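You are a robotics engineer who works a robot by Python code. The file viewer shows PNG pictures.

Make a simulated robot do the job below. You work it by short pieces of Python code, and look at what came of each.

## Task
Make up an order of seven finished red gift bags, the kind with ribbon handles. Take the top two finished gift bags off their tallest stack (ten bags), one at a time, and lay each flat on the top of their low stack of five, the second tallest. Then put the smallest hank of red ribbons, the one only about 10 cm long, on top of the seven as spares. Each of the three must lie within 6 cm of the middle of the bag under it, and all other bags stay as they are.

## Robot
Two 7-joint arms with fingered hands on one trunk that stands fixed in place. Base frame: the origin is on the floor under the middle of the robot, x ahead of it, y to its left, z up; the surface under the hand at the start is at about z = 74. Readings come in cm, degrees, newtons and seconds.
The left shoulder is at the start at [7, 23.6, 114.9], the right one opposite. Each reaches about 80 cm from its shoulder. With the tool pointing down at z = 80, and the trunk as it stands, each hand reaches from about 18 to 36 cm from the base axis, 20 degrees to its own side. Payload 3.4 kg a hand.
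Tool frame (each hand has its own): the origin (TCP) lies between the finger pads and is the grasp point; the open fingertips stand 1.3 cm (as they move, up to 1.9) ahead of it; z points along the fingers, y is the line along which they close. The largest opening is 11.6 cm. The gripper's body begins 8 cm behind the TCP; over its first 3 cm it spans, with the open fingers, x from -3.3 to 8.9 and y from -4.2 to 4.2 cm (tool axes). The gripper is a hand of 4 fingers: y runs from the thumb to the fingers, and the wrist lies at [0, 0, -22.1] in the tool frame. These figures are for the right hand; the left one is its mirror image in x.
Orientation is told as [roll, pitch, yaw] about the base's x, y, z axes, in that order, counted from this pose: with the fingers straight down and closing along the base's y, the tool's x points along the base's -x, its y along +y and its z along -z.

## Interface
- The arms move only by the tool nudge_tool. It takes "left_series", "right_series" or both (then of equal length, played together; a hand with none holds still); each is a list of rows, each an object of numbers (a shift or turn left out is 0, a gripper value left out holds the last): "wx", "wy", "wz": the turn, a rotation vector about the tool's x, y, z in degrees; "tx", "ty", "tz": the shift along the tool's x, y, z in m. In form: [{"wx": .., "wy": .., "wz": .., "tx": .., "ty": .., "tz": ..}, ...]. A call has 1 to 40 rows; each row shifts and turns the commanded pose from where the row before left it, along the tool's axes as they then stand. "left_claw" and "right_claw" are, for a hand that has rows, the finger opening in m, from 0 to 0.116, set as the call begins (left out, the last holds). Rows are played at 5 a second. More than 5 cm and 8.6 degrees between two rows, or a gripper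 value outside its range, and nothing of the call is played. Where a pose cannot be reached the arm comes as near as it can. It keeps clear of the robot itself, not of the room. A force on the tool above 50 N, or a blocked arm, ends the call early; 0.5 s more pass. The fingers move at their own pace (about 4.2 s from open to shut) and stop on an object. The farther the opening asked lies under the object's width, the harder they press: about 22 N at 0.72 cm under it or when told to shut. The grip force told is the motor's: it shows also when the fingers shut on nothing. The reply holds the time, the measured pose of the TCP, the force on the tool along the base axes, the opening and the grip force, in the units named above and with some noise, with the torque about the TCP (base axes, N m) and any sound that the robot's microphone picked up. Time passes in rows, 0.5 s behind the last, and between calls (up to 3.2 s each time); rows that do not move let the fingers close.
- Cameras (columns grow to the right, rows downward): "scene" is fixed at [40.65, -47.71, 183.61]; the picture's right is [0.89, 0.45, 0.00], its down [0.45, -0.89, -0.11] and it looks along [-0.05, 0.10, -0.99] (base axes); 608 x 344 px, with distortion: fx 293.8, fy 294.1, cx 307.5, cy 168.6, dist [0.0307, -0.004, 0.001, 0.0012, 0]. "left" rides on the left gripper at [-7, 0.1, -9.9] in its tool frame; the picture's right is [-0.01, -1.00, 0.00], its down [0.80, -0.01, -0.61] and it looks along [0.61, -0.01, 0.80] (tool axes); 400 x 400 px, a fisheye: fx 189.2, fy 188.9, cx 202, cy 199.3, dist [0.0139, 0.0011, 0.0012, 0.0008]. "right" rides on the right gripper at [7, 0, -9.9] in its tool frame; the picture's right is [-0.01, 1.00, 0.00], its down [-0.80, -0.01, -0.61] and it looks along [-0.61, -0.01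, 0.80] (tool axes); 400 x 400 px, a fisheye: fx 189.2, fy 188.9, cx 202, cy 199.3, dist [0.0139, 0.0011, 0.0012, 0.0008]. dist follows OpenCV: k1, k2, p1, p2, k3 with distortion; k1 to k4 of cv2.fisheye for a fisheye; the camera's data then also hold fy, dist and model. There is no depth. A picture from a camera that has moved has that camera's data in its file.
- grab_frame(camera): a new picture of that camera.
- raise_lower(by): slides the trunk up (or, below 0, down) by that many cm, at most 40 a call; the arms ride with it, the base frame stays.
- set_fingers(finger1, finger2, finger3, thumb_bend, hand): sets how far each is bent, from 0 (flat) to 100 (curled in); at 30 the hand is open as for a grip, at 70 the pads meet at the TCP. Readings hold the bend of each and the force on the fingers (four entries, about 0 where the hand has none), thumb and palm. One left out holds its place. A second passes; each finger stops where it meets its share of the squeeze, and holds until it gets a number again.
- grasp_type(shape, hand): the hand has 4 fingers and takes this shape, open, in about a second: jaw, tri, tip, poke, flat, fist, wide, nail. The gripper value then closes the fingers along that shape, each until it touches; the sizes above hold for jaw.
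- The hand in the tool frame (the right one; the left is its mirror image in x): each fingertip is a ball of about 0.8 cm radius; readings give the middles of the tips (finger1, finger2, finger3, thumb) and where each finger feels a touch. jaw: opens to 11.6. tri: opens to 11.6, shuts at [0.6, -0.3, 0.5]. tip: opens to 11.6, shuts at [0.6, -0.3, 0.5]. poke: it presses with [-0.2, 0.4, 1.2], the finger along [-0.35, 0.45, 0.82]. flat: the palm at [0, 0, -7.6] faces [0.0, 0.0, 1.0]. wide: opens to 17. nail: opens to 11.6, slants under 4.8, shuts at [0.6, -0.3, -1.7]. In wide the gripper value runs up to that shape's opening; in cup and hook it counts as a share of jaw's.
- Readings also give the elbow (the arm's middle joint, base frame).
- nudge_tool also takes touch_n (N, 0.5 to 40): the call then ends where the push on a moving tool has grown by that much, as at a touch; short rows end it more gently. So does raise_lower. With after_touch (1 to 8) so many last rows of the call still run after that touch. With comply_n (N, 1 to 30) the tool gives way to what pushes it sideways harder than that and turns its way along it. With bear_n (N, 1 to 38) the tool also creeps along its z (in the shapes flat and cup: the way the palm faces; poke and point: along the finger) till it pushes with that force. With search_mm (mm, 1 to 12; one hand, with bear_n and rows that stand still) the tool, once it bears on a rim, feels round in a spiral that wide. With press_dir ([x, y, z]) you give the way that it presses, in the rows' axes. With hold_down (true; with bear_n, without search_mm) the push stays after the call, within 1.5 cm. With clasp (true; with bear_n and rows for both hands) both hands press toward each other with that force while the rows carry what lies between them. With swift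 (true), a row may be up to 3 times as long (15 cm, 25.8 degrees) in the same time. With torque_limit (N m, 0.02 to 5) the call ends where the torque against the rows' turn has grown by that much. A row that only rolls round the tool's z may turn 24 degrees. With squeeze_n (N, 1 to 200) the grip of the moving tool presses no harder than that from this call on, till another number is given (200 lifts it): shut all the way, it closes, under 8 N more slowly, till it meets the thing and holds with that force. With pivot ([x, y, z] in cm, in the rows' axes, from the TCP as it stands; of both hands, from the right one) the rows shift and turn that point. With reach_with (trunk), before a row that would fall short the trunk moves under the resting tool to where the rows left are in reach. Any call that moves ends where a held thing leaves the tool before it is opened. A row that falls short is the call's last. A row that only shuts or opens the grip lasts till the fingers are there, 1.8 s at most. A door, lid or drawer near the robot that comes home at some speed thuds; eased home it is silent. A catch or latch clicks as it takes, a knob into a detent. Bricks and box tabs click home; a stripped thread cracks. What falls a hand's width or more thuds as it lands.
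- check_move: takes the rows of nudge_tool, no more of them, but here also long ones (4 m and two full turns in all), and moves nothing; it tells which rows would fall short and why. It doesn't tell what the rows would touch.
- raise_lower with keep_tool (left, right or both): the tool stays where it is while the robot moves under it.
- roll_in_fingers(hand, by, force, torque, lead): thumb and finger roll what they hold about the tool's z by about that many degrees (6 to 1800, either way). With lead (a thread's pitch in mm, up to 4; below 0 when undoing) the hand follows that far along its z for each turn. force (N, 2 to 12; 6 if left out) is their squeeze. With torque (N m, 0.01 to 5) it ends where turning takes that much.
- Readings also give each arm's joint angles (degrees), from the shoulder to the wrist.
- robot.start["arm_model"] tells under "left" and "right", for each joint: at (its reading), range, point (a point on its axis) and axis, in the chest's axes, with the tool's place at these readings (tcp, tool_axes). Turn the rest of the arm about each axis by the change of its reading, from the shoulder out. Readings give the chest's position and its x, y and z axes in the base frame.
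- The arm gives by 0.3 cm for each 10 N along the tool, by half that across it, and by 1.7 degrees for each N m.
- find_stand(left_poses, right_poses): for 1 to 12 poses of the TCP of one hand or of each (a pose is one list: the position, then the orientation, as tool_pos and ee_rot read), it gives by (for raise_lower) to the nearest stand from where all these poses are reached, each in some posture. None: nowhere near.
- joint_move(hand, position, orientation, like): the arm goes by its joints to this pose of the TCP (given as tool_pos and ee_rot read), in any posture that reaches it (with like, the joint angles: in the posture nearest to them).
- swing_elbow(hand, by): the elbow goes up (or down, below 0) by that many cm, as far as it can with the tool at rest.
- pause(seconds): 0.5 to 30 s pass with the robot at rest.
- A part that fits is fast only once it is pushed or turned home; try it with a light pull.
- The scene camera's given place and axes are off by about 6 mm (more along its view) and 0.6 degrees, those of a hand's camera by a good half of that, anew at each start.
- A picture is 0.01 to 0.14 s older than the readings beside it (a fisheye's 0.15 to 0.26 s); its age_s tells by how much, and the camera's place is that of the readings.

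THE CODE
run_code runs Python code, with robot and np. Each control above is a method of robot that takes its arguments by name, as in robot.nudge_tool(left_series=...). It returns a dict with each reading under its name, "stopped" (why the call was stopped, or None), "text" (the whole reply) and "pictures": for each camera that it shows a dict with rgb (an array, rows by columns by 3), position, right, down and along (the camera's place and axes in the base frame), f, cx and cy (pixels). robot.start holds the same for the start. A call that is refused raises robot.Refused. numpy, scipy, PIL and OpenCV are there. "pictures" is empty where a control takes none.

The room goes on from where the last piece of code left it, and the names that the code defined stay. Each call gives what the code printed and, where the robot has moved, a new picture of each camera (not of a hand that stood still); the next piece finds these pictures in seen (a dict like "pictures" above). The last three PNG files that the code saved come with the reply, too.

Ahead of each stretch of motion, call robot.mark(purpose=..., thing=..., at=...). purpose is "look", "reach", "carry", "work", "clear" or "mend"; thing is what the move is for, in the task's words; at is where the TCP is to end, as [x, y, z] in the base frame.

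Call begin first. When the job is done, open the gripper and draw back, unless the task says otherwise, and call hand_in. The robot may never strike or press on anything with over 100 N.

Request:
begin()

```text
The code runs in /workdir/runs/start0.
time: 0.0
left_tool_pos: [40.79, -4.69, 99.79]
left_ee_rot: [0.1, 0.1, 0.0]
left_ft_force: [-0.3, 0.5, -0.5]
left_moment: [0.0, -0.01, 0.0]
left_grip_width: 11.59
left_finger_force: 0.1
left_shape: jaw
left_bend: [30.0, 30.0, 30.0, 30.0]
left_finger forces: [0.0, 0.0, 0.1, 0.0, 0.0, 0.1]
left_fingertips: [[-1.93, 6.55, 0.58], [1.87, 6.58, 0.46], [1.92, -6.62, 0.47], [-1.95, -6.65, 0.47]]
left_joint angles: [93.1, 8.5, -80.9, 91.5, -86.7, 99.5, -6.5]
left_elbow: [34.31, 24.98, 116.96]
right_tool_pos: [18.34, -57.34, 98.19]
right_ee_rot: [0.0, 0.0, 0.0]
right_ft_force: [-0.5, -0.5, 0.6]
right_moment: [-0.04, 0.02, 0.02]
right_grip_width: 11.57
right_finger_force: 0.1
right_shape: jaw
right_bend: [30.0, 30.0, 30.0, 30.0]
right_finger forces: [0.1, 0.0, 0.1, 0.0, 0.0, 0.0]
right_fingertips: [[1.92, 6.59, 0.49], [-1.97, 6.56, 0.53], [-1.89, -6.62, 0.5], [1.89, -6.54, 0.55]]
right_joint angles: [148.5, 11.5, 102.0, 115.2, 36.8, 52.7, -11.0]
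right_elbow: [21.19, -32.04, 136.86]
trunk travel left (down, up): [-65.6, 28.4]
chest position: [0.35, -0.11, 114.92]
chest axes: [[1.0, 0.0, -0.0023], [0.0, 1.0, 0.0015], [0.0023, -0.0015, 1.0]]
at 0 s; pictures: scene, right, left
```

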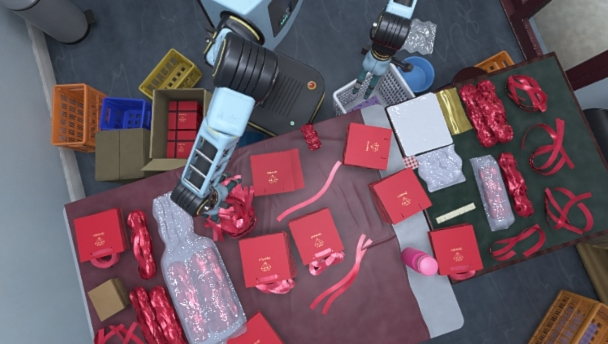

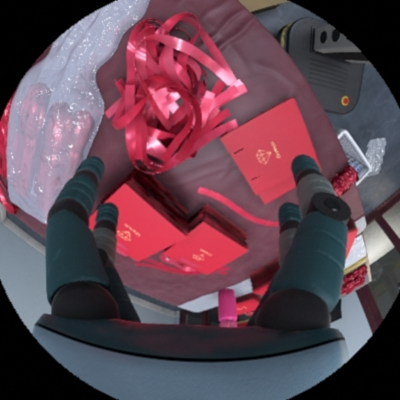

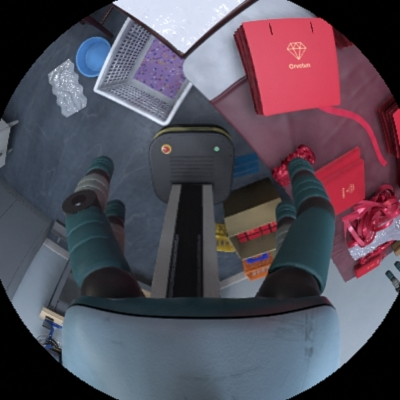

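```python
import cv2, json
from PIL import Image
print(robot.start.keys())
P=robot.start['pictures']
for k,v in P.items():
    print(k,{a:(b if a!='rgb' else b.shape) for a,b in v.items()})
print(robot.start['arm_model'])
def up(img,name,box=None,s=3):
    if box is not None:
        x0,y0,x1,y1=box; img=img[y0:y1,x0:x1]
    Image.fromarray(cv2.resize(np.ascontiguousarray(img),None,fx=s,fy=s,interpolation=cv2.INTER_CUBIC)).save(name)
up(P['scene']['rgb'],'scene.png',s=3)
up(P['right']['rgb'],'right.png',s=3)
up(P['left']['rgb'],'left.png',s=3)
```

```text
dict_keys(['stopped', 'text', 'time', 'left_tool_pos', 'left_ee_rot', 'left_ft_force', 'left_moment', 'left_grip_width', 'left_finger_force', 'left_shape', 'left_bend', 'left_finger forces', 'left_fingertips', 'left_joint angles', 'left_elbow', 'right_tool_pos', 'right_ee_rot', 'right_ft_force', 'right_moment', 'right_grip_width', 'right_finger_force', 'right_shape', 'right_bend', 'right_finger forces', 'right_fingertips', 'right_joint angles', 'right_elbow', 'trunk travel left (down, up)', 'chest position', 'chest axes', 'pictures', 'arm_model'])
scene {'position': array([ 40.65, -47.71, 183.61]), 'right': array([0.8931, 0.4499, 0.    ]), 'down': array([ 0.4472, -0.8876, -0.1102]), 'along': array([-0.0496,  0.0984, -0.9939]), 'f': 293.8, 'cx': 307.5, 'cy': 168.6, 'fy': 294.1, 'dist': array([ 0.0307, -0.004 ,  0.001 ,  0.0012,  0.    ]), 'model': 'radial', 'age_s': 0.027, 'rgb': (344, 608, 3)}
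right {'position': array([ 11.36, -57.42, 107.99]), 'right': array([ 0.0075,  1.    , -0.001 ]), 'down': array([ 0.7944, -0.0054,  0.6073]), 'along': array([ 0.6073, -0.0054, -0.7945]), 'f': 189.2, 'cx': 202.0, 'cy': 199.3, 'fy': 188.9, 'dist': array([0.0139, 0.0011, 0.0012, 0.0008]), 'model': 'fisheye', 'age_s': 0.232, 'rgb': (400, 400, 3)}
left {'position': array([ 47.88,  -4.6 , 109.62]), 'right': array([ 1.15e-02, -1.00e+00, -7.00e-04]), 'down': array([-0.794 , -0.0096,  0.6079]), 'along': array([-0.6079, -0.0064, -0.794 ]), 'f': 189.2, 'cx': 202.0, 'cy': 199.3, 'fy': 188.9, 'dist': array([0.0139, 0.0011, 0.0012, 0.0008]), 'model': 'fisheye', 'age_s': 0.237, 'rgb': (400, 400, 3)}
{'left': {'at': [93.11, 8.52, -80.87, 91.49, -86.7, 99.46, -6.48], 'range': [[-66.0, 170.0], [-23.0, 147.0], [-147.0, 147.0], [2.0, 144.0], [-164.0, 164.0], [-115.0, 115.0], [-172.0, 172.0]], 'point': [[6.74, 17.09, 0.0], [6.74, 23.78, -0.01], [14.84, 25.0, 0.45], [34.14, 25.04, 1.99], [38.06, 15.87, 3.78], [40.36, -4.35, 7.22], [40.38, -4.36, 1.72]], 'axis': [[0.0, -1.0, 0.0015], [-0.0565, 0.0015, 0.9984], [-0.9874, -0.1482, -0.0557], [0.0793, -0.1583, -0.9842], [-0.1113, 0.9797, -0.1666], [0.9935, 0.1135, 0.0033], [-0.0036, 0.0018, 1.0]], 'slides': [False, False, False, False, False, False, False], 'tcp': [40.43, -4.39, -14.92], 'tool_axes': [[-1.0, -0.0006, -0.0036], [-0.0006, 1.0, -0.0018], [0.0036, -0.0018, -1.0]]}, 'right': {'at': [148.52, 11.55, 101.98, 115.24, 36.83, 52.69, -11.04], 'range': [[-66.0, 170.0], [-23.0, 147.0], [-147.0, 147.0], [2.0, 144.0], [-164.0, 164.0], [-115.0, 115.0], [-172.0, 172.0]], 'point': [[6.74, -16.75, 0.05], [6.74, -23.44, 0.06], [10.92, -25.07, 6.93], [20.9, -31.63, 22.17], [20.86, -40.91, 18.13], [17.78, -57.06, 5.66], [17.81, -57.08, 0.16]], 'axis': [[0.0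, -1.0, 0.0015], [0.854, -0.0008, -0.5203], [0.5097, -0.1989, 0.837], [0.857, 0.2026, -0.4738], [-0.1492, -0.7825, -0.6045], [0.9816, -0.1908, 0.0047], [0.0042, -0.003, -1.0]], 'slides': [False, False, False, False, False, False, False], 'tcp': [17.88, -57.13, -16.49], 'tool_axes': [[-1.0, -0.0007, -0.0042], [-0.0007, 1.0, -0.003], [0.0042, -0.003, -1.0]]}}
at 0 s; pictures: scene.png, right.png, left.png
```

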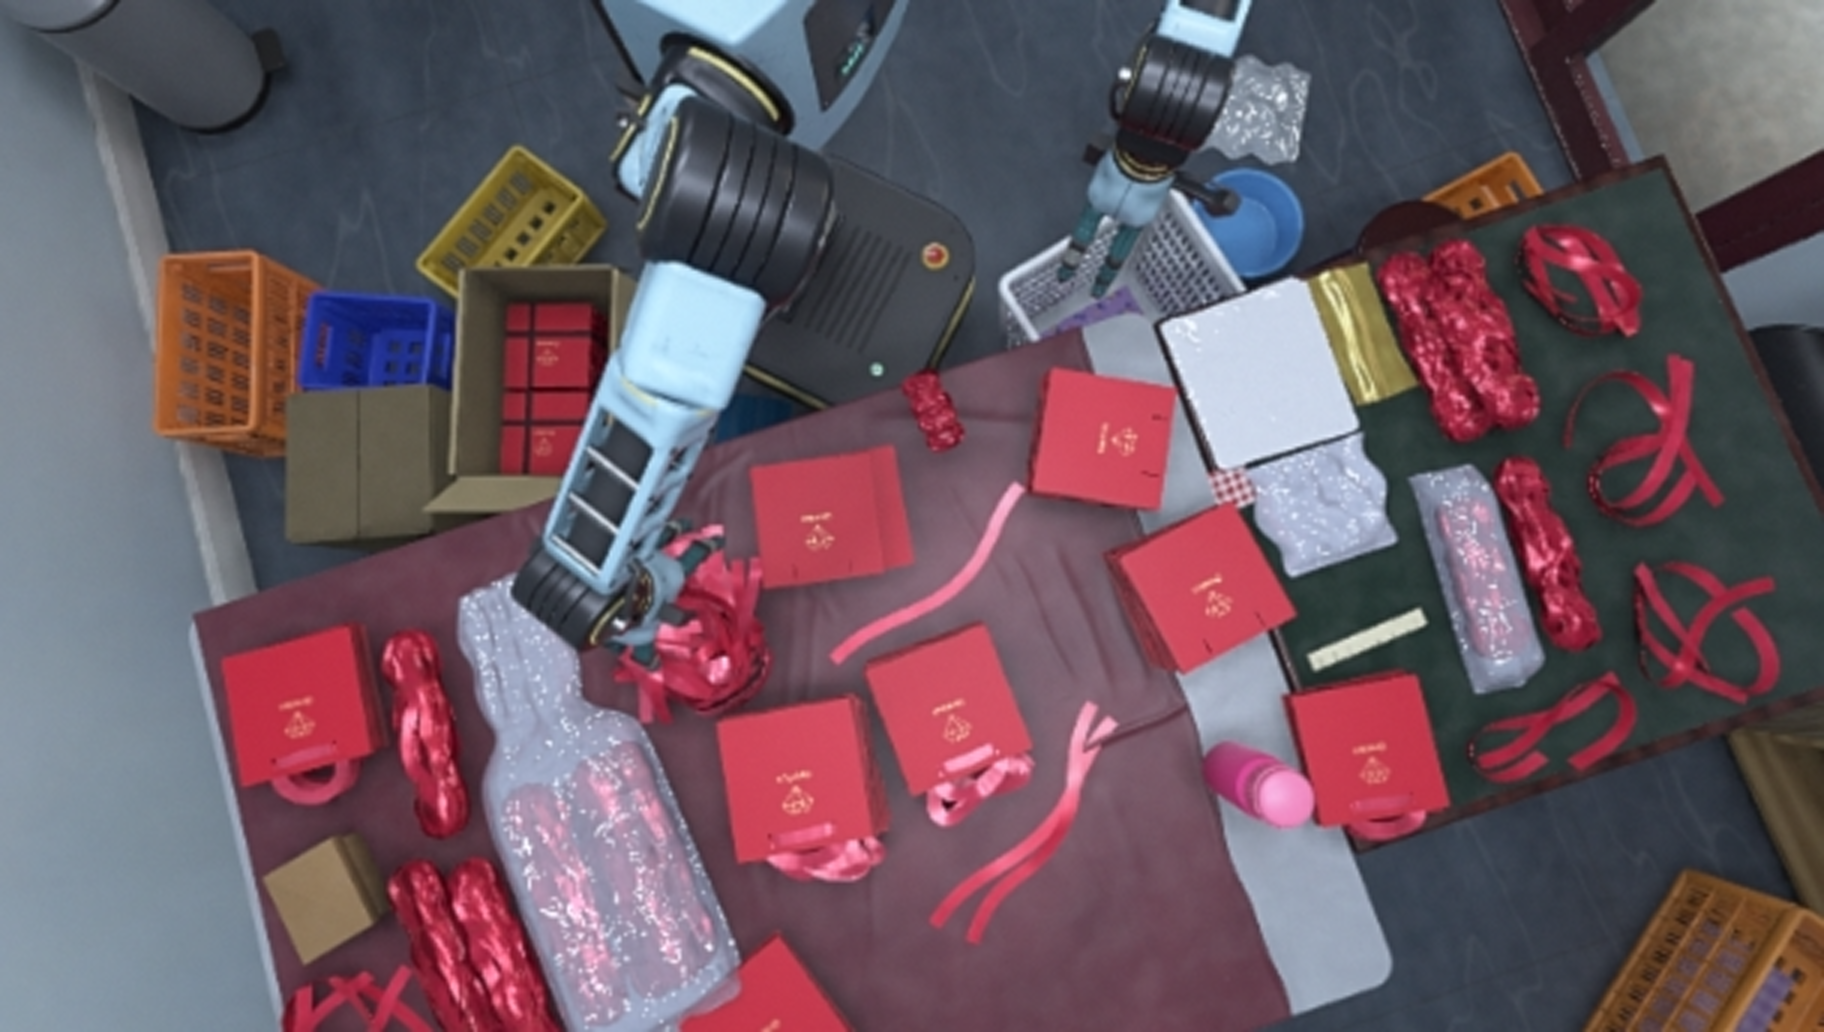

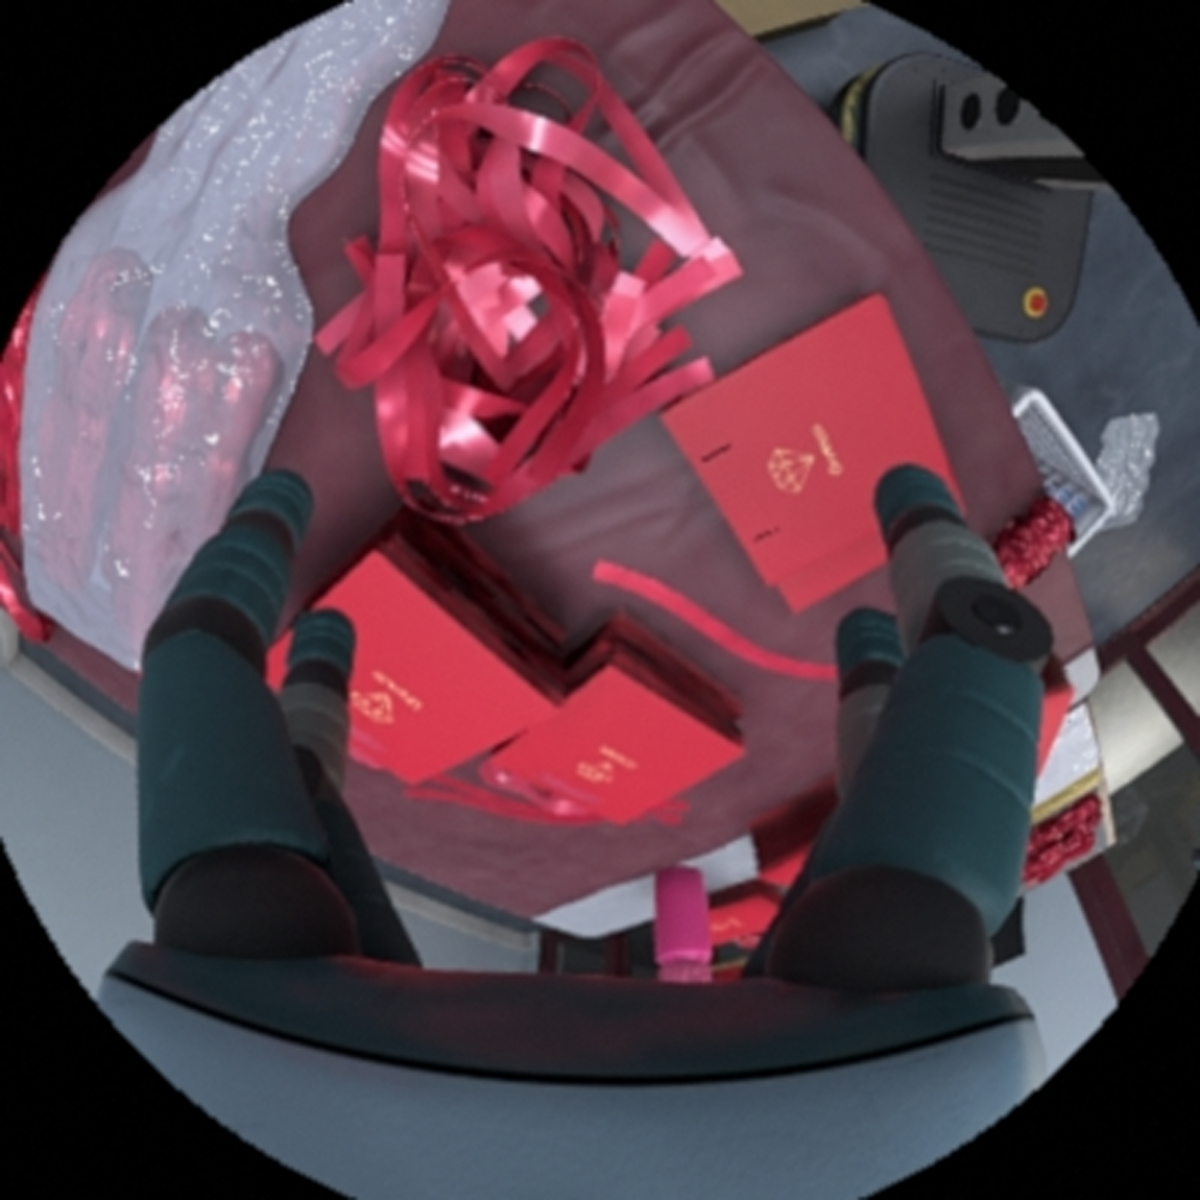

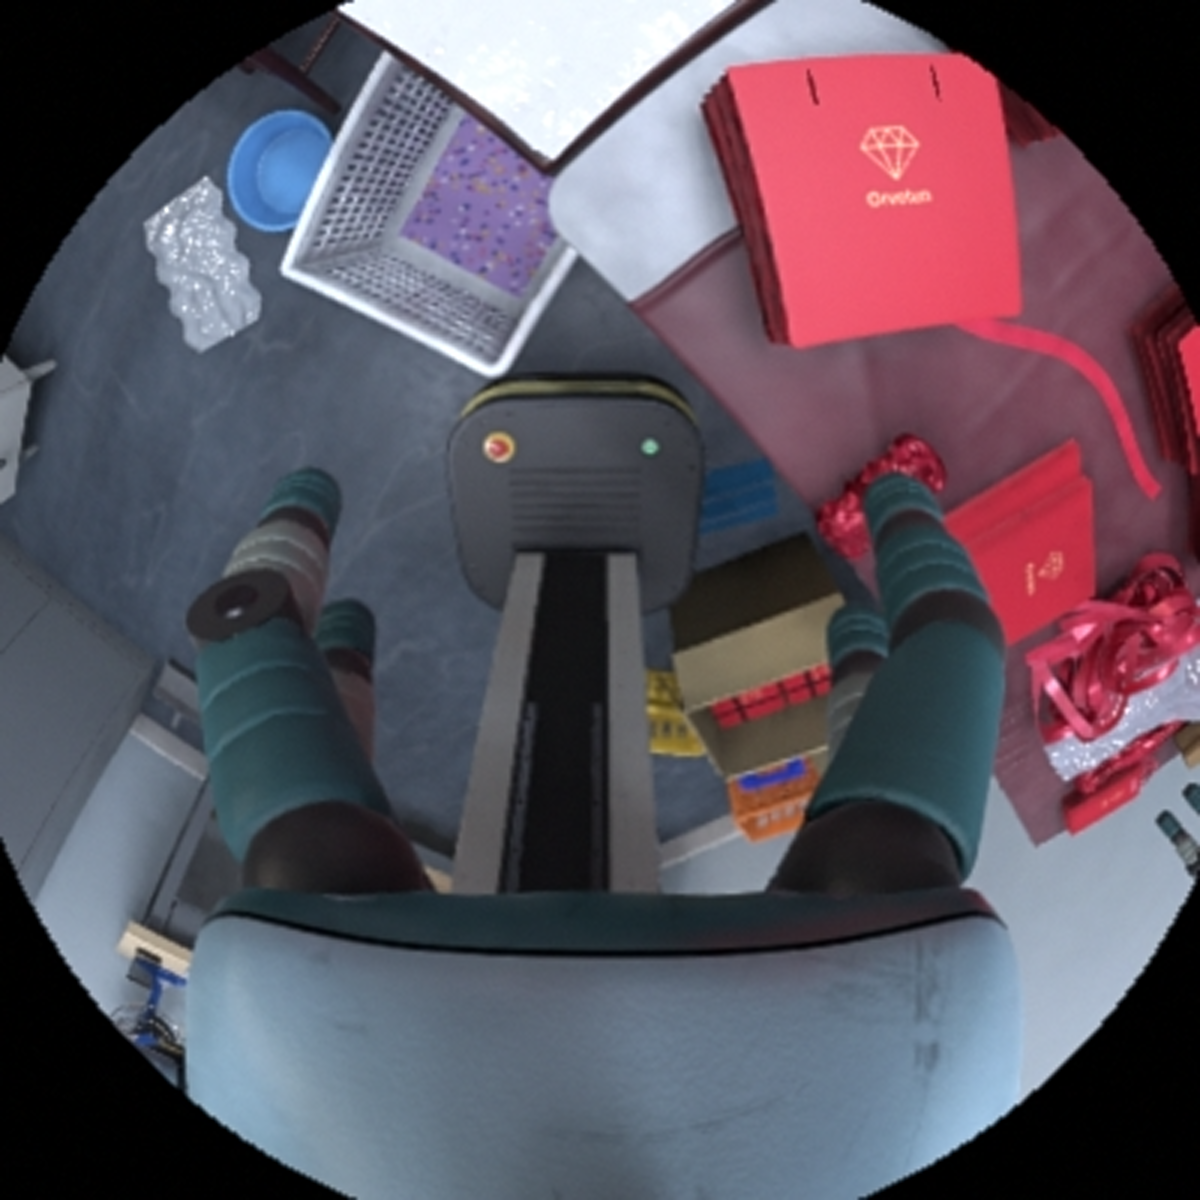

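```python
from scipy.spatial.transform import Rotation as Rot
def Kof(c): return np.array([[c['f'],0,c['cx']],[0,c['fy'],c['cy']],[0,0,1.]])
def Rof(c): return np.stack([c['right'],c['down'],c['along']],1).astype(float)
def ray(c,uv):
    uv=np.array(uv,float).reshape(-1,1,2)
    if c['model']=='fisheye':
        p=(uv[:,0]-[c['cx'],c['cy']])/[c['f'],c['fy']]
        rd=np.linalg.norm(p,axis=1); th=rd.copy(); k=c['dist']
        for _ in range(20):
            th=rd/(1+k[0]*th**2+k[1]*th**4+k[2]*th**6+k[3]*th**8)
        d=np.c_[p/np.maximum(rd,1e-9)[:,None]*np.sin(th)[:,None],np.cos(th)]
    else:
        p=cv2.undistortPoints(uv,Kof(c),np.array(c['dist']))[:,0]
        d=np.c_[p,np.ones(len(p))]
    d=d@Rof(c).T
    return d/np.linalg.norm(d,axis=1)[:,None]
def onz(c,uv,z):
    d=ray(c,uv); o=np.array(c['position'])
    return o+d*((z-o[2])/d[:,2])[:,None]
def proj(c,X):
    X=np.array(X,float).reshape(-1,3)
    q=(X-c['position'])@Rof(c)
    if c['model']=='fisheye':
        r=np.linalg.norm(q[:,:2],axis=1); th=np.arctan2(r,q[:,2]); k=c['dist']
        rd=th*(1+k[0]*th**2+k[1]*th**4+k[2]*th**6+k[3]*th**8)
        return q[:,:2]/np.maximum(r,1e-9)[:,None]*rd[:,None]*[c['f'],c['fy']]+[c['cx'],c['cy']]
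    return cv2.projectPoints(q,np.zeros(3),np.zeros(3),Kof(c),np.array(c['dist']))[0][:,0]
def tri(obs):
    A=np.zeros((3,3));b=np.zeros(3);L=[]
    for c,uv in obs:
        d=ray(c,uv)[0];M=np.eye(3)-np.outer(d,d);A+=M;b+=M@c['position'];L.append((M,c['position']))
    X=np.linalg.solve(A,b)
    return X,[round(float(np.linalg.norm(M@(X-o))),2) for M,o in L]
np.set_printoptions(precision=2,suppress=True)
def avg(cam,n=8):
    fr=[robot.grab_frame(camera=cam) for _ in range(n)]
    cs=[f['pictures'][cam] for f in fr]
    c=dict(cs[-1]); c['rgb']=np.mean([x['rgb'].astype(float) for x in cs],0).round().astype(np.uint8)
    return c
S0=avg('scene');R0=avg('right');L0=avg('left')
def crop(c,name,box,s=8,gamma=1.0,grid=10,pts=None):
    x0,y0,x1,y1=box
    img=c['rgb'][y0:y1,x0:x1].astype(float)
    img=(255*(img/255)**gamma).astype(np.uint8)
    im=cv2.resize(img,None,fx=s,fy=s,interpolation=cv2.INTER_CUBIC)
    if grid:
        for x in range((x0//grid+1)*grid,x1,grid):
            X=int((x-x0+.5)*s);cv2.line(im,(X,0),(X,8),(255,255,0),1);cv2.putText(im,str(x),(X-12,22),0,.4,(255,255,0),1)
        for y in range((y0//grid+1)*grid,y1,grid):
            Y=int((y-y0+.5)*s);cv2.line(im,(0,Y),(8,Y),(255,255,0),1);cv2.putText(im,str(y),(10,Y+4),0,.4,(255,255,0),1)
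    if pts is not None:
        for p in pts:
            cv2.circle(im,(int((p[0]-x0+.5)*s),int((p[1]-y0+.5)*s)),3,(0,255,0),-1)
    Image.fromarray(im).save(name)
crop(S0,'a.png',(225,195,360,305),10)
crop(R0,'b.png',(80,155,260,290),8,gamma=.7)
crop(S0,'c.png',(285,110,335,165),16)
print(onz(S0,[(100,235),(265,260),(316,237),(455,250),(255,335),(311,137),(368,146),(400,195),(277,172)],76))
```

```text
[[-19.88 -91.29  76.  ]
 [ 36.46 -72.96  76.  ]
 [ 49.08 -57.69  76.  ]
 [ 94.85 -39.42  76.  ]
 [ 44.96 -96.43  76.  ]
 [ 31.11 -25.89  76.  ]
 [ 51.53 -19.43  76.  ]
 [ 69.62 -30.54  76.  ]
 [ 25.82 -43.23  76.  ]]
at 0 s; pictures: a.png, b.png, c.png
```

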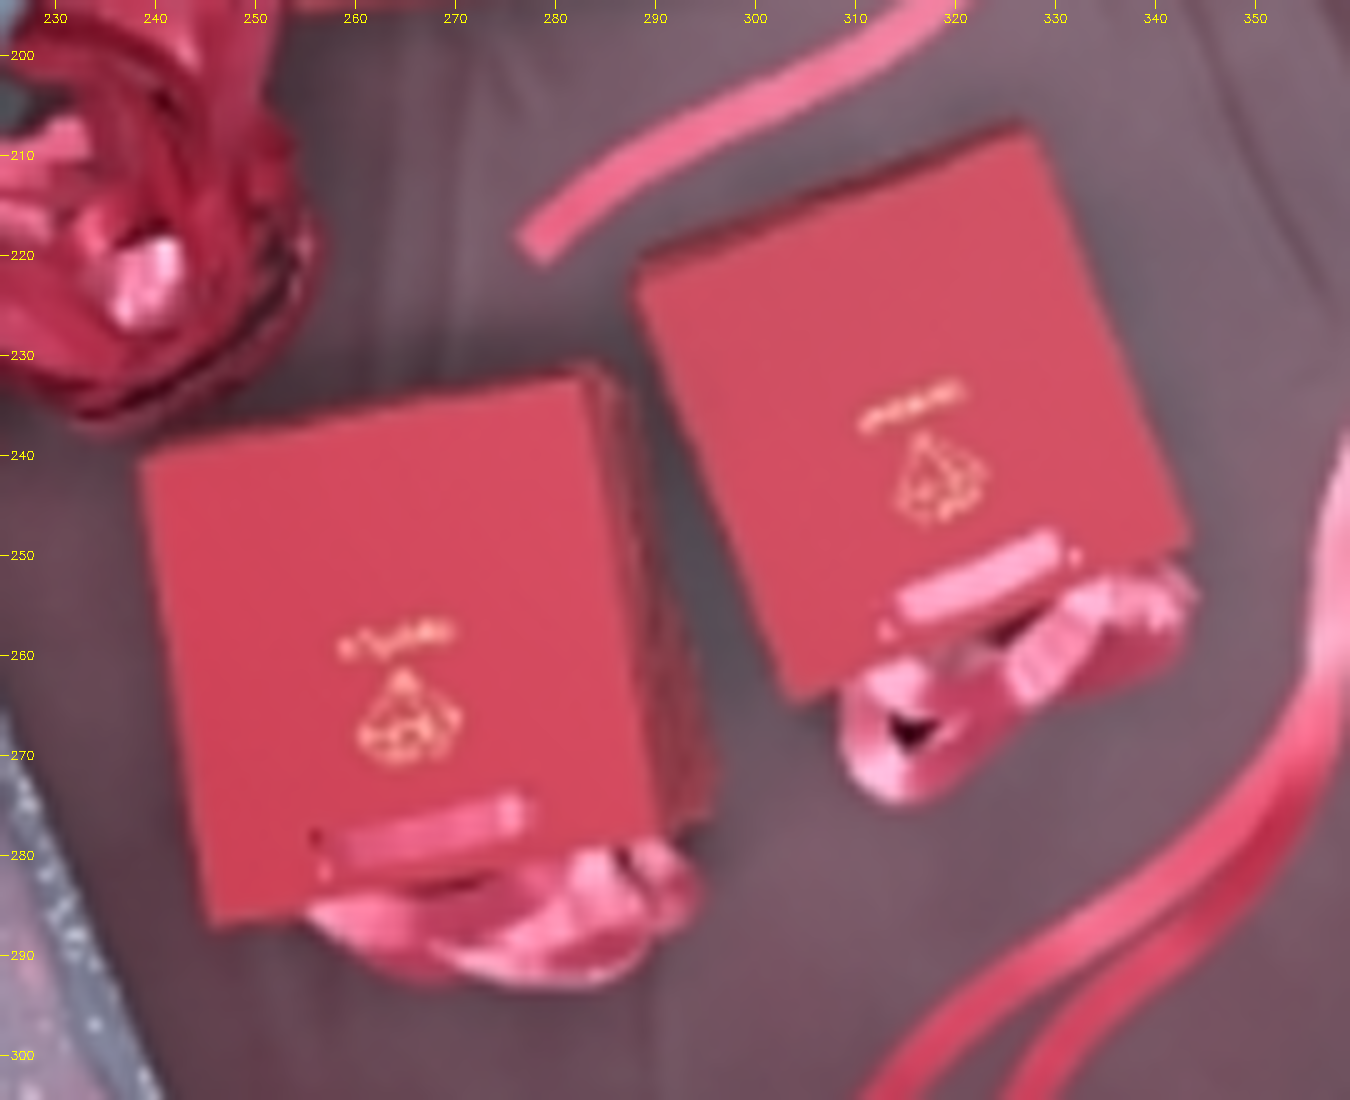

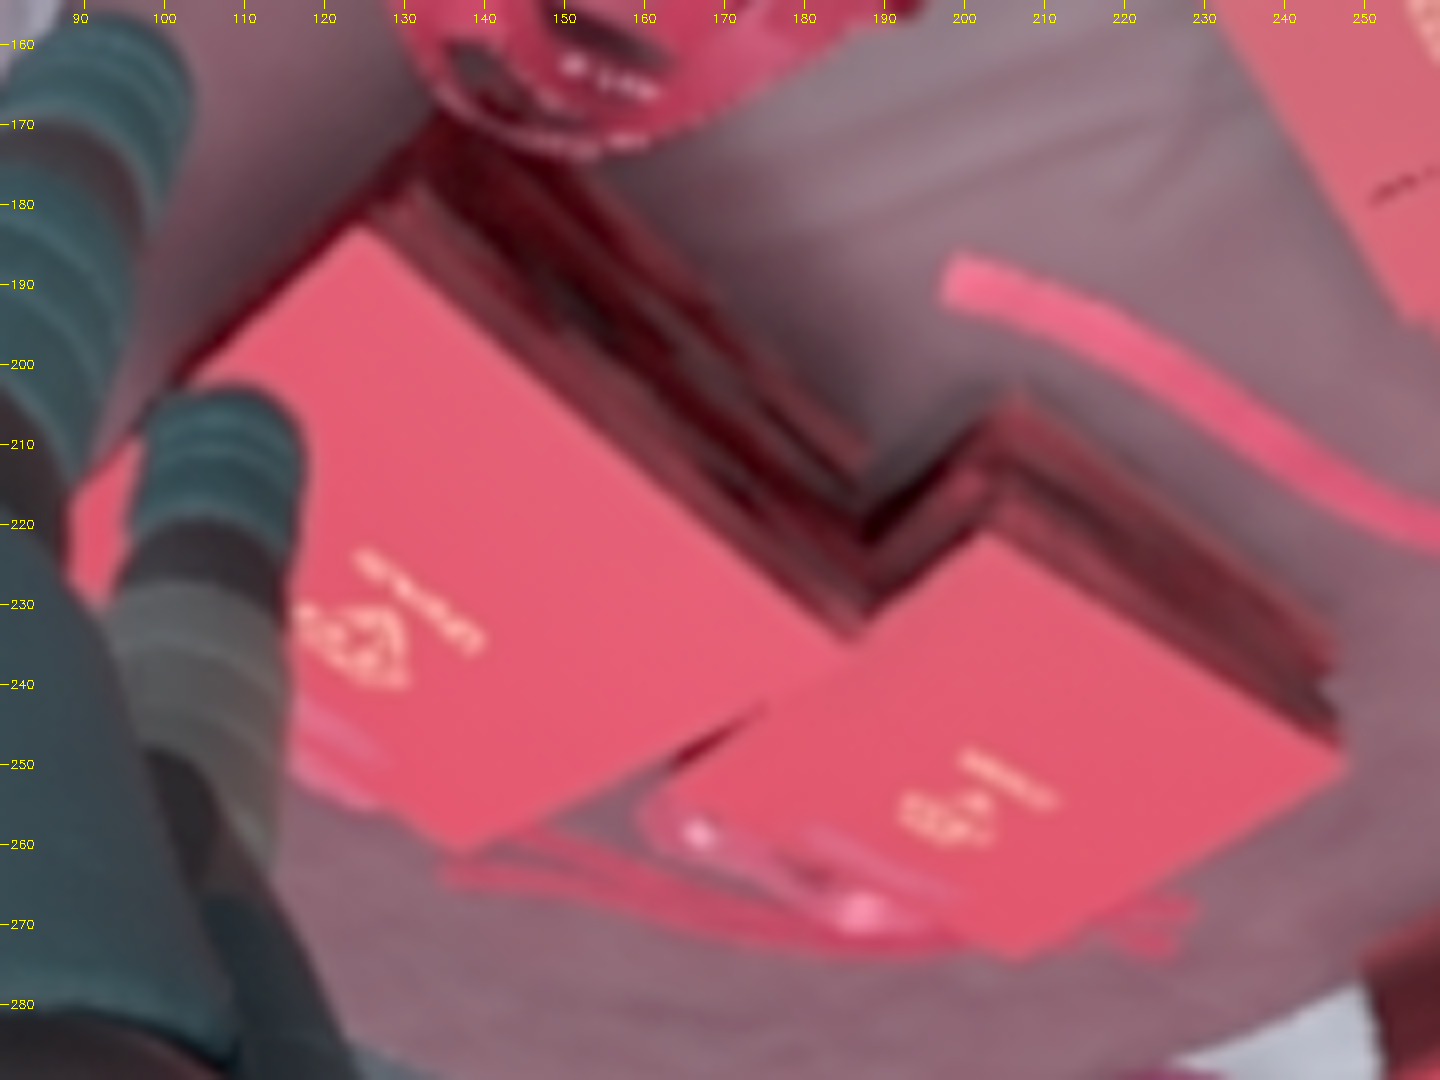

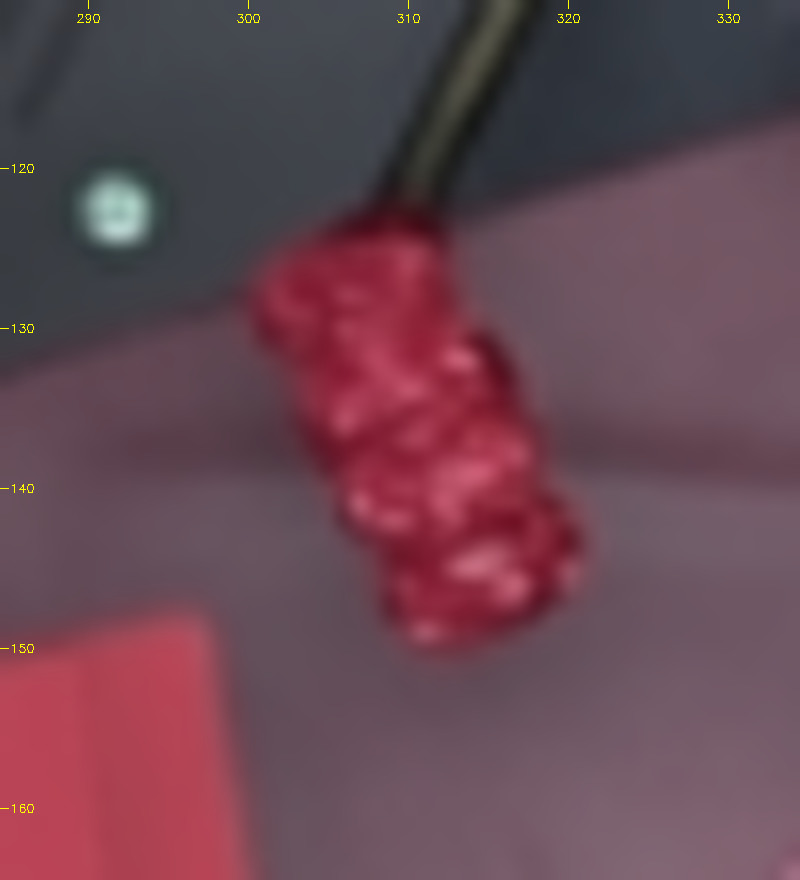

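```python
Bs=[(238.2,240.3),(282.6,232.3),(290.6,278.5),(245.6,287.3)]
Br=[(124.3,182.3),(187.5,236.3),(137.3,261.3)]
for s,r in zip(Bs,Br): print('B',tri([(S0,s),(R0,r)]))
Cs=[(287.8,223.2),(327.5,207.5),(343.8,248.6),(303.8,265.1)]
Cr=[(202.8,220.8),(248.5,250),(206.5,275)]
for s,r in zip(Cs,Cr): print('C',tri([(S0,s),(R0,r)]))
print('ribbon end',tri([(S0,(277.3,219.7)),(R0,(198,189))]))
for z in (78,80,82,84):
    X=onz(S0,Bs,z);Y=onz(S0,Cs,z)
    print(z,np.linalg.norm(X-np.roll(X,-1,0),axis=1),np.linalg.norm(Y-np.roll(Y,-1,0),axis=1))
crop(S0,'a.png',(60,195,180,290),10,gamma=.8)
crop(S0,'b.png',(410,210,500,295),10,gamma=.8)
crop(L0,'c.png',(260,80,400,290),6,gamma=.8)
```

```text
B (array([ 25.94, -69.46,  84.5 ]), [0.1, 0.1])
B (array([ 37.87, -60.42,  84.64]), [0.08, 0.08])
B (array([ 46.87, -72.39,  84.76]), [0.1, 0.1])
C (array([ 37.95, -57.5 ,  80.38]), [0.01, 0.01])
C (array([ 47.81, -46.49,  80.63]), [0.02, 0.02])
C (array([ 58.86, -56.48,  80.9 ]), [0.06, 0.06])
ribbon end (array([ 33.81, -58.54,  75.05]), [0.08, 0.08])
78 [15.79 15.87 15.73 16.03] [15.13 15.26 15.06 15.38]
80 [15.49 15.57 15.43 15.73] [14.84 14.97 14.78 15.09]
82 [15.19 15.27 15.13 15.42] [14.56 14.68 14.49 14.8 ]
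84 [14.89 14.97 14.83 15.12] [14.27 14.39 14.21 14.51]
at 0 s; pictures: a.png, b.png, c.png
```

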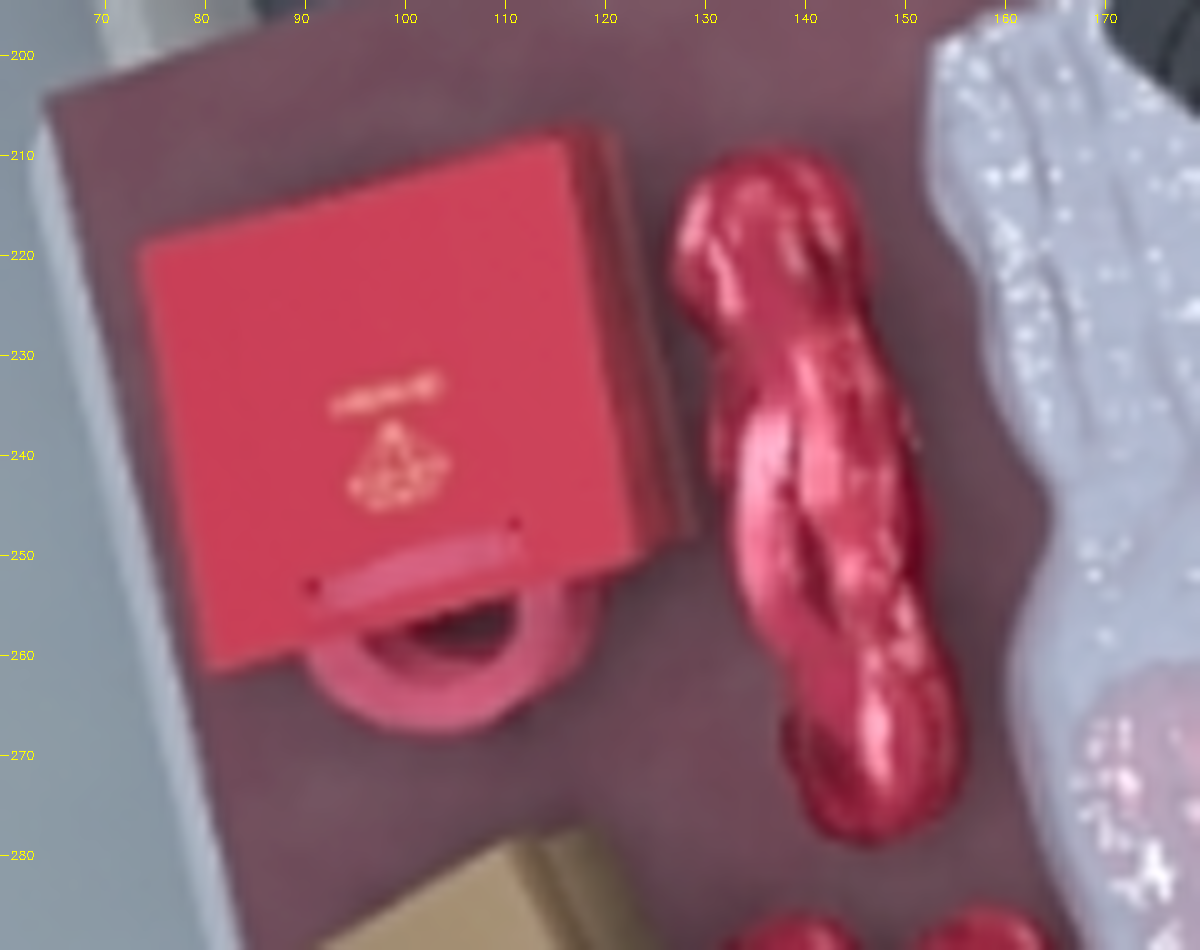

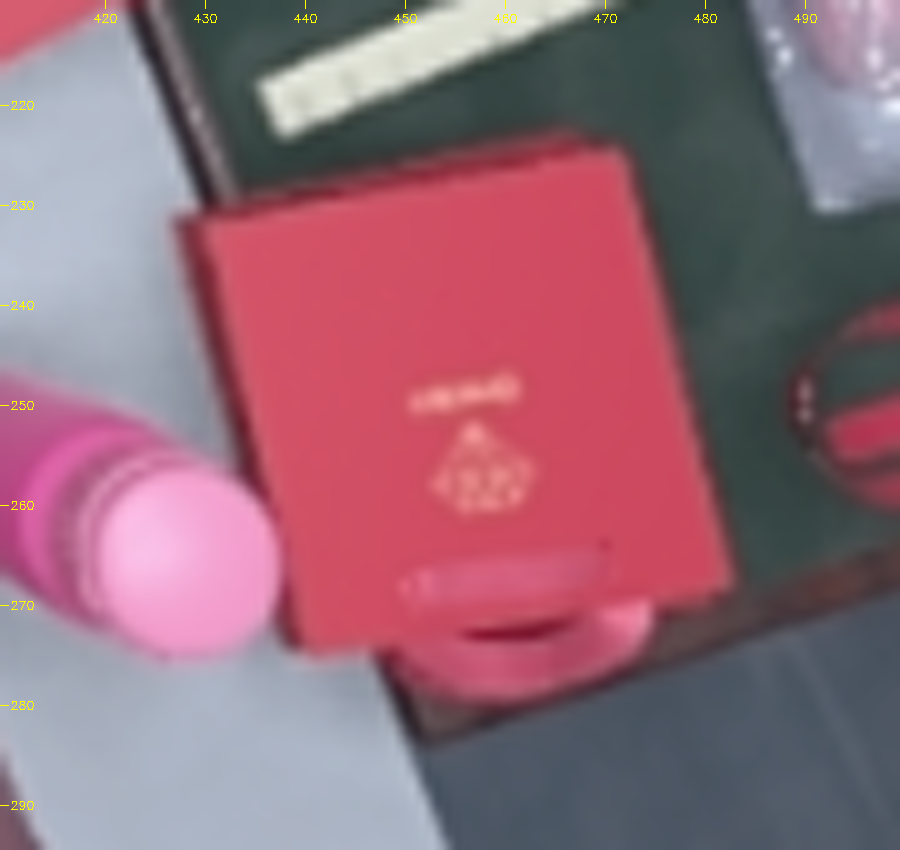

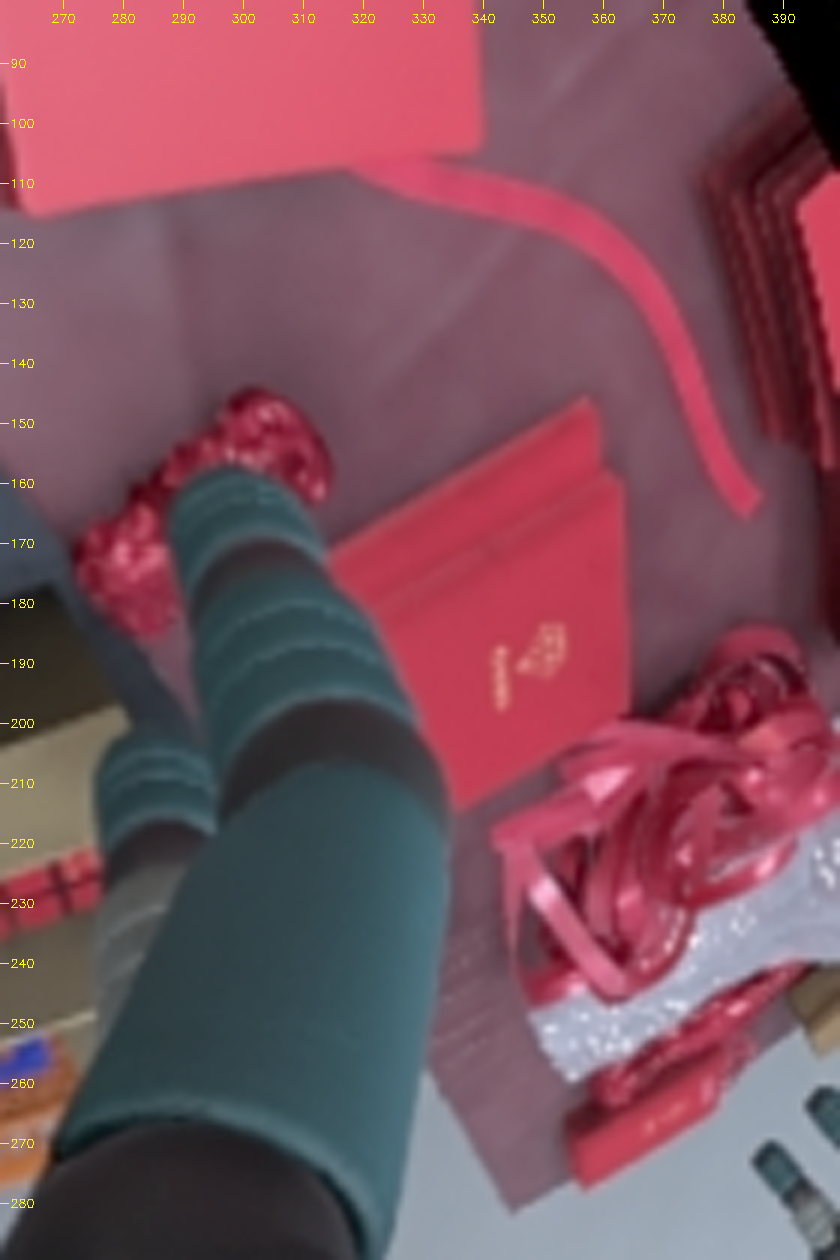

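```python
Bc=onz(S0,Bs,84.6);Cc=onz(S0,Cs,80.6)
print(Bc,Bc.mean(0));print(Cc,Cc.mean(0))
def yawof(X):
    d=(X[1]-X[0])+(X[2]-X[3]); e=(X[3]-X[0])+(X[2]-X[1])
    return np.degrees(np.arctan2(d[1],d[0]))-90,np.degrees(np.arctan2(e[1],e[0]))
print(yawof(Bc),yawof(Cc))
R00=np.diag([-1.,1,-1])
def Rtool(rpy): return Rot.from_euler('xyz',rpy,degrees=True).as_matrix()@R00
def rpyof(R): return Rot.from_matrix(R@R00).as_euler('xyz',degrees=True)
def rows_from(poses,p0,R0_):
    rows=[];p=np.array(p0,float);R=R0_
    for q,Q in poses:
        t=R.T@(np.array(q)-p)/100; w=Rot.from_matrix(R.T@Q).as_rotvec(degrees=True)
        rows.append(dict(tx=float(t[0]),ty=float(t[1]),tz=float(t[2]),wx=float(w[0]),wy=float(w[1]),wz=float(w[2])))
        p=np.array(q,float);R=Q
    return rows
def line(p0,Ra,p1,Rb,n=None,step=2.5,ang=6,ease=True):
    p0=np.array(p0,float);p1=np.array(p1,float)
    w=Rot.from_matrix(Ra.T@Rb).as_rotvec()
    if n is None: n=max(1,int(np.ceil(max(np.linalg.norm(p1-p0)/step,np.degrees(np.linalg.norm(w))/ang)*(1.3 if ease else 1))))
    out=[]
    for i in range(1,n+1):
        s=i/n
        if ease: s=0.5*s+0.5*(0.5-0.5*np.cos(np.pi*s))
        out.append((p0+s*(p1-p0),Ra@Rot.from_rotvec(w*s).as_matrix()))
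    return out
cp=np.array(robot.start['right_tool_pos']);cR=Rtool(robot.start['right_ee_rot'])
print(robot.find_stand(right_poses=[[36.4,-71,90,0,0,-53],[36.4,-71,83,0,0,-53],[48.4,-57,80,0,0,-42],[48.4,-57,88,0,0,-42],[31,-26,75.5,0,0,-40]]))
ps=line(cp,cR,[36.4,-71,90],Rtool([0,0,-53]))+line([36.4,-71,90],Rtool([0,0,-53]),[36.4,-71,83],Rtool([0,0,-53]))
print(robot.check_move(right_series=rows_from(ps,cp,cR)))
print(tri([(S0,(1051/3,368/3)),(L0,(728/3,68/3))]),tri([(S0,(1051/3,368/3)),(L0,(793/3,348/3))]))
```

```text
[[ 26.   -69.34  84.6 ]
 [ 37.87 -60.51  84.6 ]
 [ 46.9  -72.33  84.6 ]
 [ 35.16 -81.25  84.6 ]] [ 36.48 -70.86  84.6 ]
[[ 37.95 -57.49  80.6 ]
 [ 47.82 -46.51  80.6 ]
 [ 58.91 -56.44  80.6 ]
 [ 49.17 -67.45  80.6 ]] [ 48.46 -56.97  80.6 ]
(np.float64(-53.0690806082509), np.float64(-52.52715303601184)) (np.float64(-41.72406721313296), np.float64(-41.72087425125025))
{'stopped': None, 'text': 'by: None', 'by': None, 'pictures': {}}
{'stopped': None, 'text': 'every row is in reach\nright fingertips at the last pose, as now bent (base frame): [[40.4, -65.5, 82.6], [42.7, -68.5, 82.6], [32.2, -76.5, 82.6], [29.9, -73.4, 82.6]]', 'every row is in reach': '', 'right fingertips at the last pose, as now bent (base frame)': [[40.4, -65.5, 82.6], [42.7, -68.5, 82.6], [32.2, -76.5, 82.6], [29.9, -73.4, 82.6]], 'pictures': {}}
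(array([ 48.33, -12.85,  84.13]), [7.64, 7.64]) (array([ 41.75, -15.12,  78.37]), [0.04, 0.04])
at 0 s; pictures: scene
```

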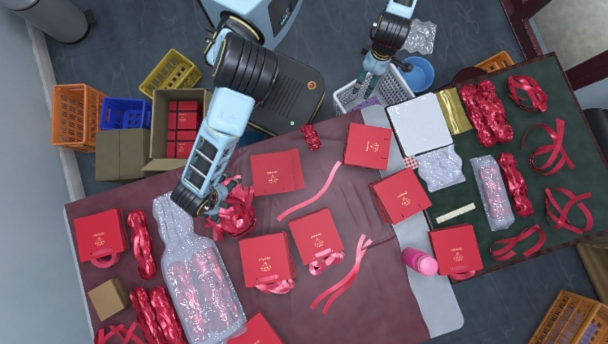

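```python
for p in [[36.4,-71,90,0,0,-53],[36.4,-71,83,0,0,-53],[48.4,-57,80,0,0,-42],[48.4,-57,88,0,0,-42],[31,-26,75.5,0,0,-40],[31,-26,85.5,0,0,-40]]:
    print(p,robot.find_stand(right_poses=[p])['text'])
W=[([36.4,-71,90],[0,0,-53]),([36.4,-71,83],[0,0,-53]),([36.4,-71,87],[0,0,-53]),([48.4,-57,87],[0,0,-42]),([48.4,-57,79.5],[0,0,-42]),([48.4,-57,87],[0,0,-42]),([31,-26,87],[0,0,-42]),([31,-26,75.5],[0,0,-42])]
ps=[];a,b=cp,cR
for q,r in W:
    ps+=line(a,b,q,Rtool(r),step=5,ang=12,ease=False);a,b=ps[-1];print(len(ps),end=' ')
print(robot.check_move(right_series=rows_from(ps,cp,cR))['text'])
```

```text
[36.4, -71, 90, 0, 0, -53] by: None
[36.4, -71, 83, 0, 0, -53] by: None
[48.4, -57, 80, 0, 0, -42] by: -10.0
[48.4, -57, 88, 0, 0, -42] by: 0.0
[31, -26, 75.5, 0, 0, -40] by: 0.0
[31, -26, 85.5, 0, 0, -40] by: 0.0
5 7 8 12 14 16 24 27 right hand would fall short: row 22, 23, 24, 25, 26, 27 (row 22: the arm would meet the robot's body; short by 3.1 cm and 0.0 degrees; another posture of the arm reaches the last pose; with reach_with the robot looks for a place from which the rows are in reach)
right fingertips at the last pose, as now bent (base frame): [[33.9, -19.8, 75.0], [36.7, -22.4, 75.0], [27.9, -32.2, 75.0], [25.0, -29.7, 75.0]]
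at 0 s; pictures: scene
```

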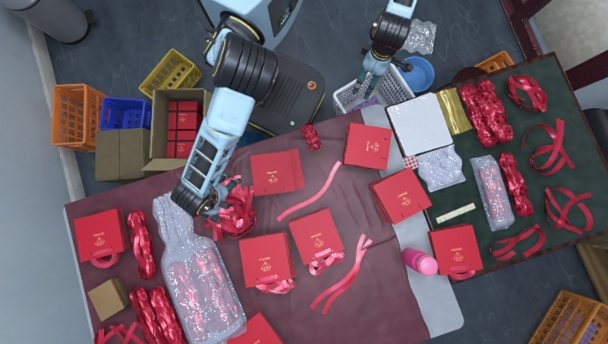

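```python
LOG=[]
def show(r):
    print('t',r['time'],'stop',r['stopped'],'pos',r['right_tool_pos'],'rot',r['right_ee_rot'],'F',r['right_ft_force'],'M',r['right_moment'])
    print('  w',r['right_grip_width'],'gf',r['right_finger_force'],r['right_finger forces'],'bend',r['right_bend'],'tips',r['right_fingertips'])
    print('  q',r['right_joint angles'],'elbow',r['right_elbow'],'chest',r['chest position'])
    for k in r:
        if k not in robot.start: print('  ',k,':',r[k])
def play(ps,**kw):
    global cp,cR
    r=robot.nudge_tool(right_series=rows_from(ps,cp,cR),**kw)
    LOG.append(r)
    if r['stopped'] is None: cp,cR=np.array(ps[-1][0],float),ps[-1][1]
    else: cp,cR=np.array(r['right_tool_pos']),Rtool(r['right_ee_rot'])
    show(r);return r
def avg(cam,n=8):
    fr=[robot.grab_frame(camera=cam) for _ in range(n)]
    cs=[f['pictures'][cam] for f in fr]
    c=dict(cs[-1]); c['rgb']=np.mean([x['rgb'].astype(float) for x in cs],0).round().astype(np.uint8)
    for k in ('position','right','down','along'): c[k]=np.mean([x[k] for x in cs],0)
    c['last']=fr[-1]['text']
    return c
robot.mark(purpose='reach',thing='top finished gift bag of the tallest stack',at=[36.4,-70.9,83.5])
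r=robot.grasp_type(shape='wide',hand='right');show(r)
r=play(line(cp,cR,[29.8,-63.2,91],Rtool([0,0,-48])))
R1=avg('right',4);print(R1['last'])
up(R1['rgb'],'a.png',s=3)
```

```text
t 0.9 stop None pos [18.33, -57.32, 98.23] rot [0.0, 0.1, 0.0] F [0.4, 0.8, -0.1] M [-0.01, 0.0, 0.0]
  w 16.69 gf 0.0 [0.1, 0.0, 0.0, 0.0, 0.0, 0.1] bend [0.0, 0.0, 0.0, 5.0] tips [[1.92, 9.33, -1.25], [-1.86, 9.29, -1.23], [-1.87, -9.26, -1.19], [1.95, -9.31, -1.33]]
  q [148.5, 11.5, 101.9, 115.2, 36.8, 52.8, -11.0] elbow [21.19, -32.04, 136.86] chest [0.35, -0.11, 114.92]
t 4.4 stop None pos [29.67, -63.3, 90.93] rot [0.0, -0.3, -47.8] F [0.2, -0.5, -0.5] M [0.0, -0.05, 0.0]
  w 16.76 gf 0.0 [0.0, 0.0, 0.0, 0.0, 0.1, 0.0] bend [0.0, 0.0, 0.0, 4.0] tips [[1.92, 9.33, -1.25], [-1.86, 9.29, -1.23], [-1.87, -9.26, -1.19], [1.95, -9.31, -1.33]]
  q [122.1, 20.9, 113.4, 88.7, 54.4, 59.8, 44.5] elbow [28.63, -36.13, 127.1] chest [0.4, -0.14, 114.92]
   right joints allow a turn about the tool's z of : [130.0, -260.0]
taken
at 4 s; pictures: scene, right, a.png
```

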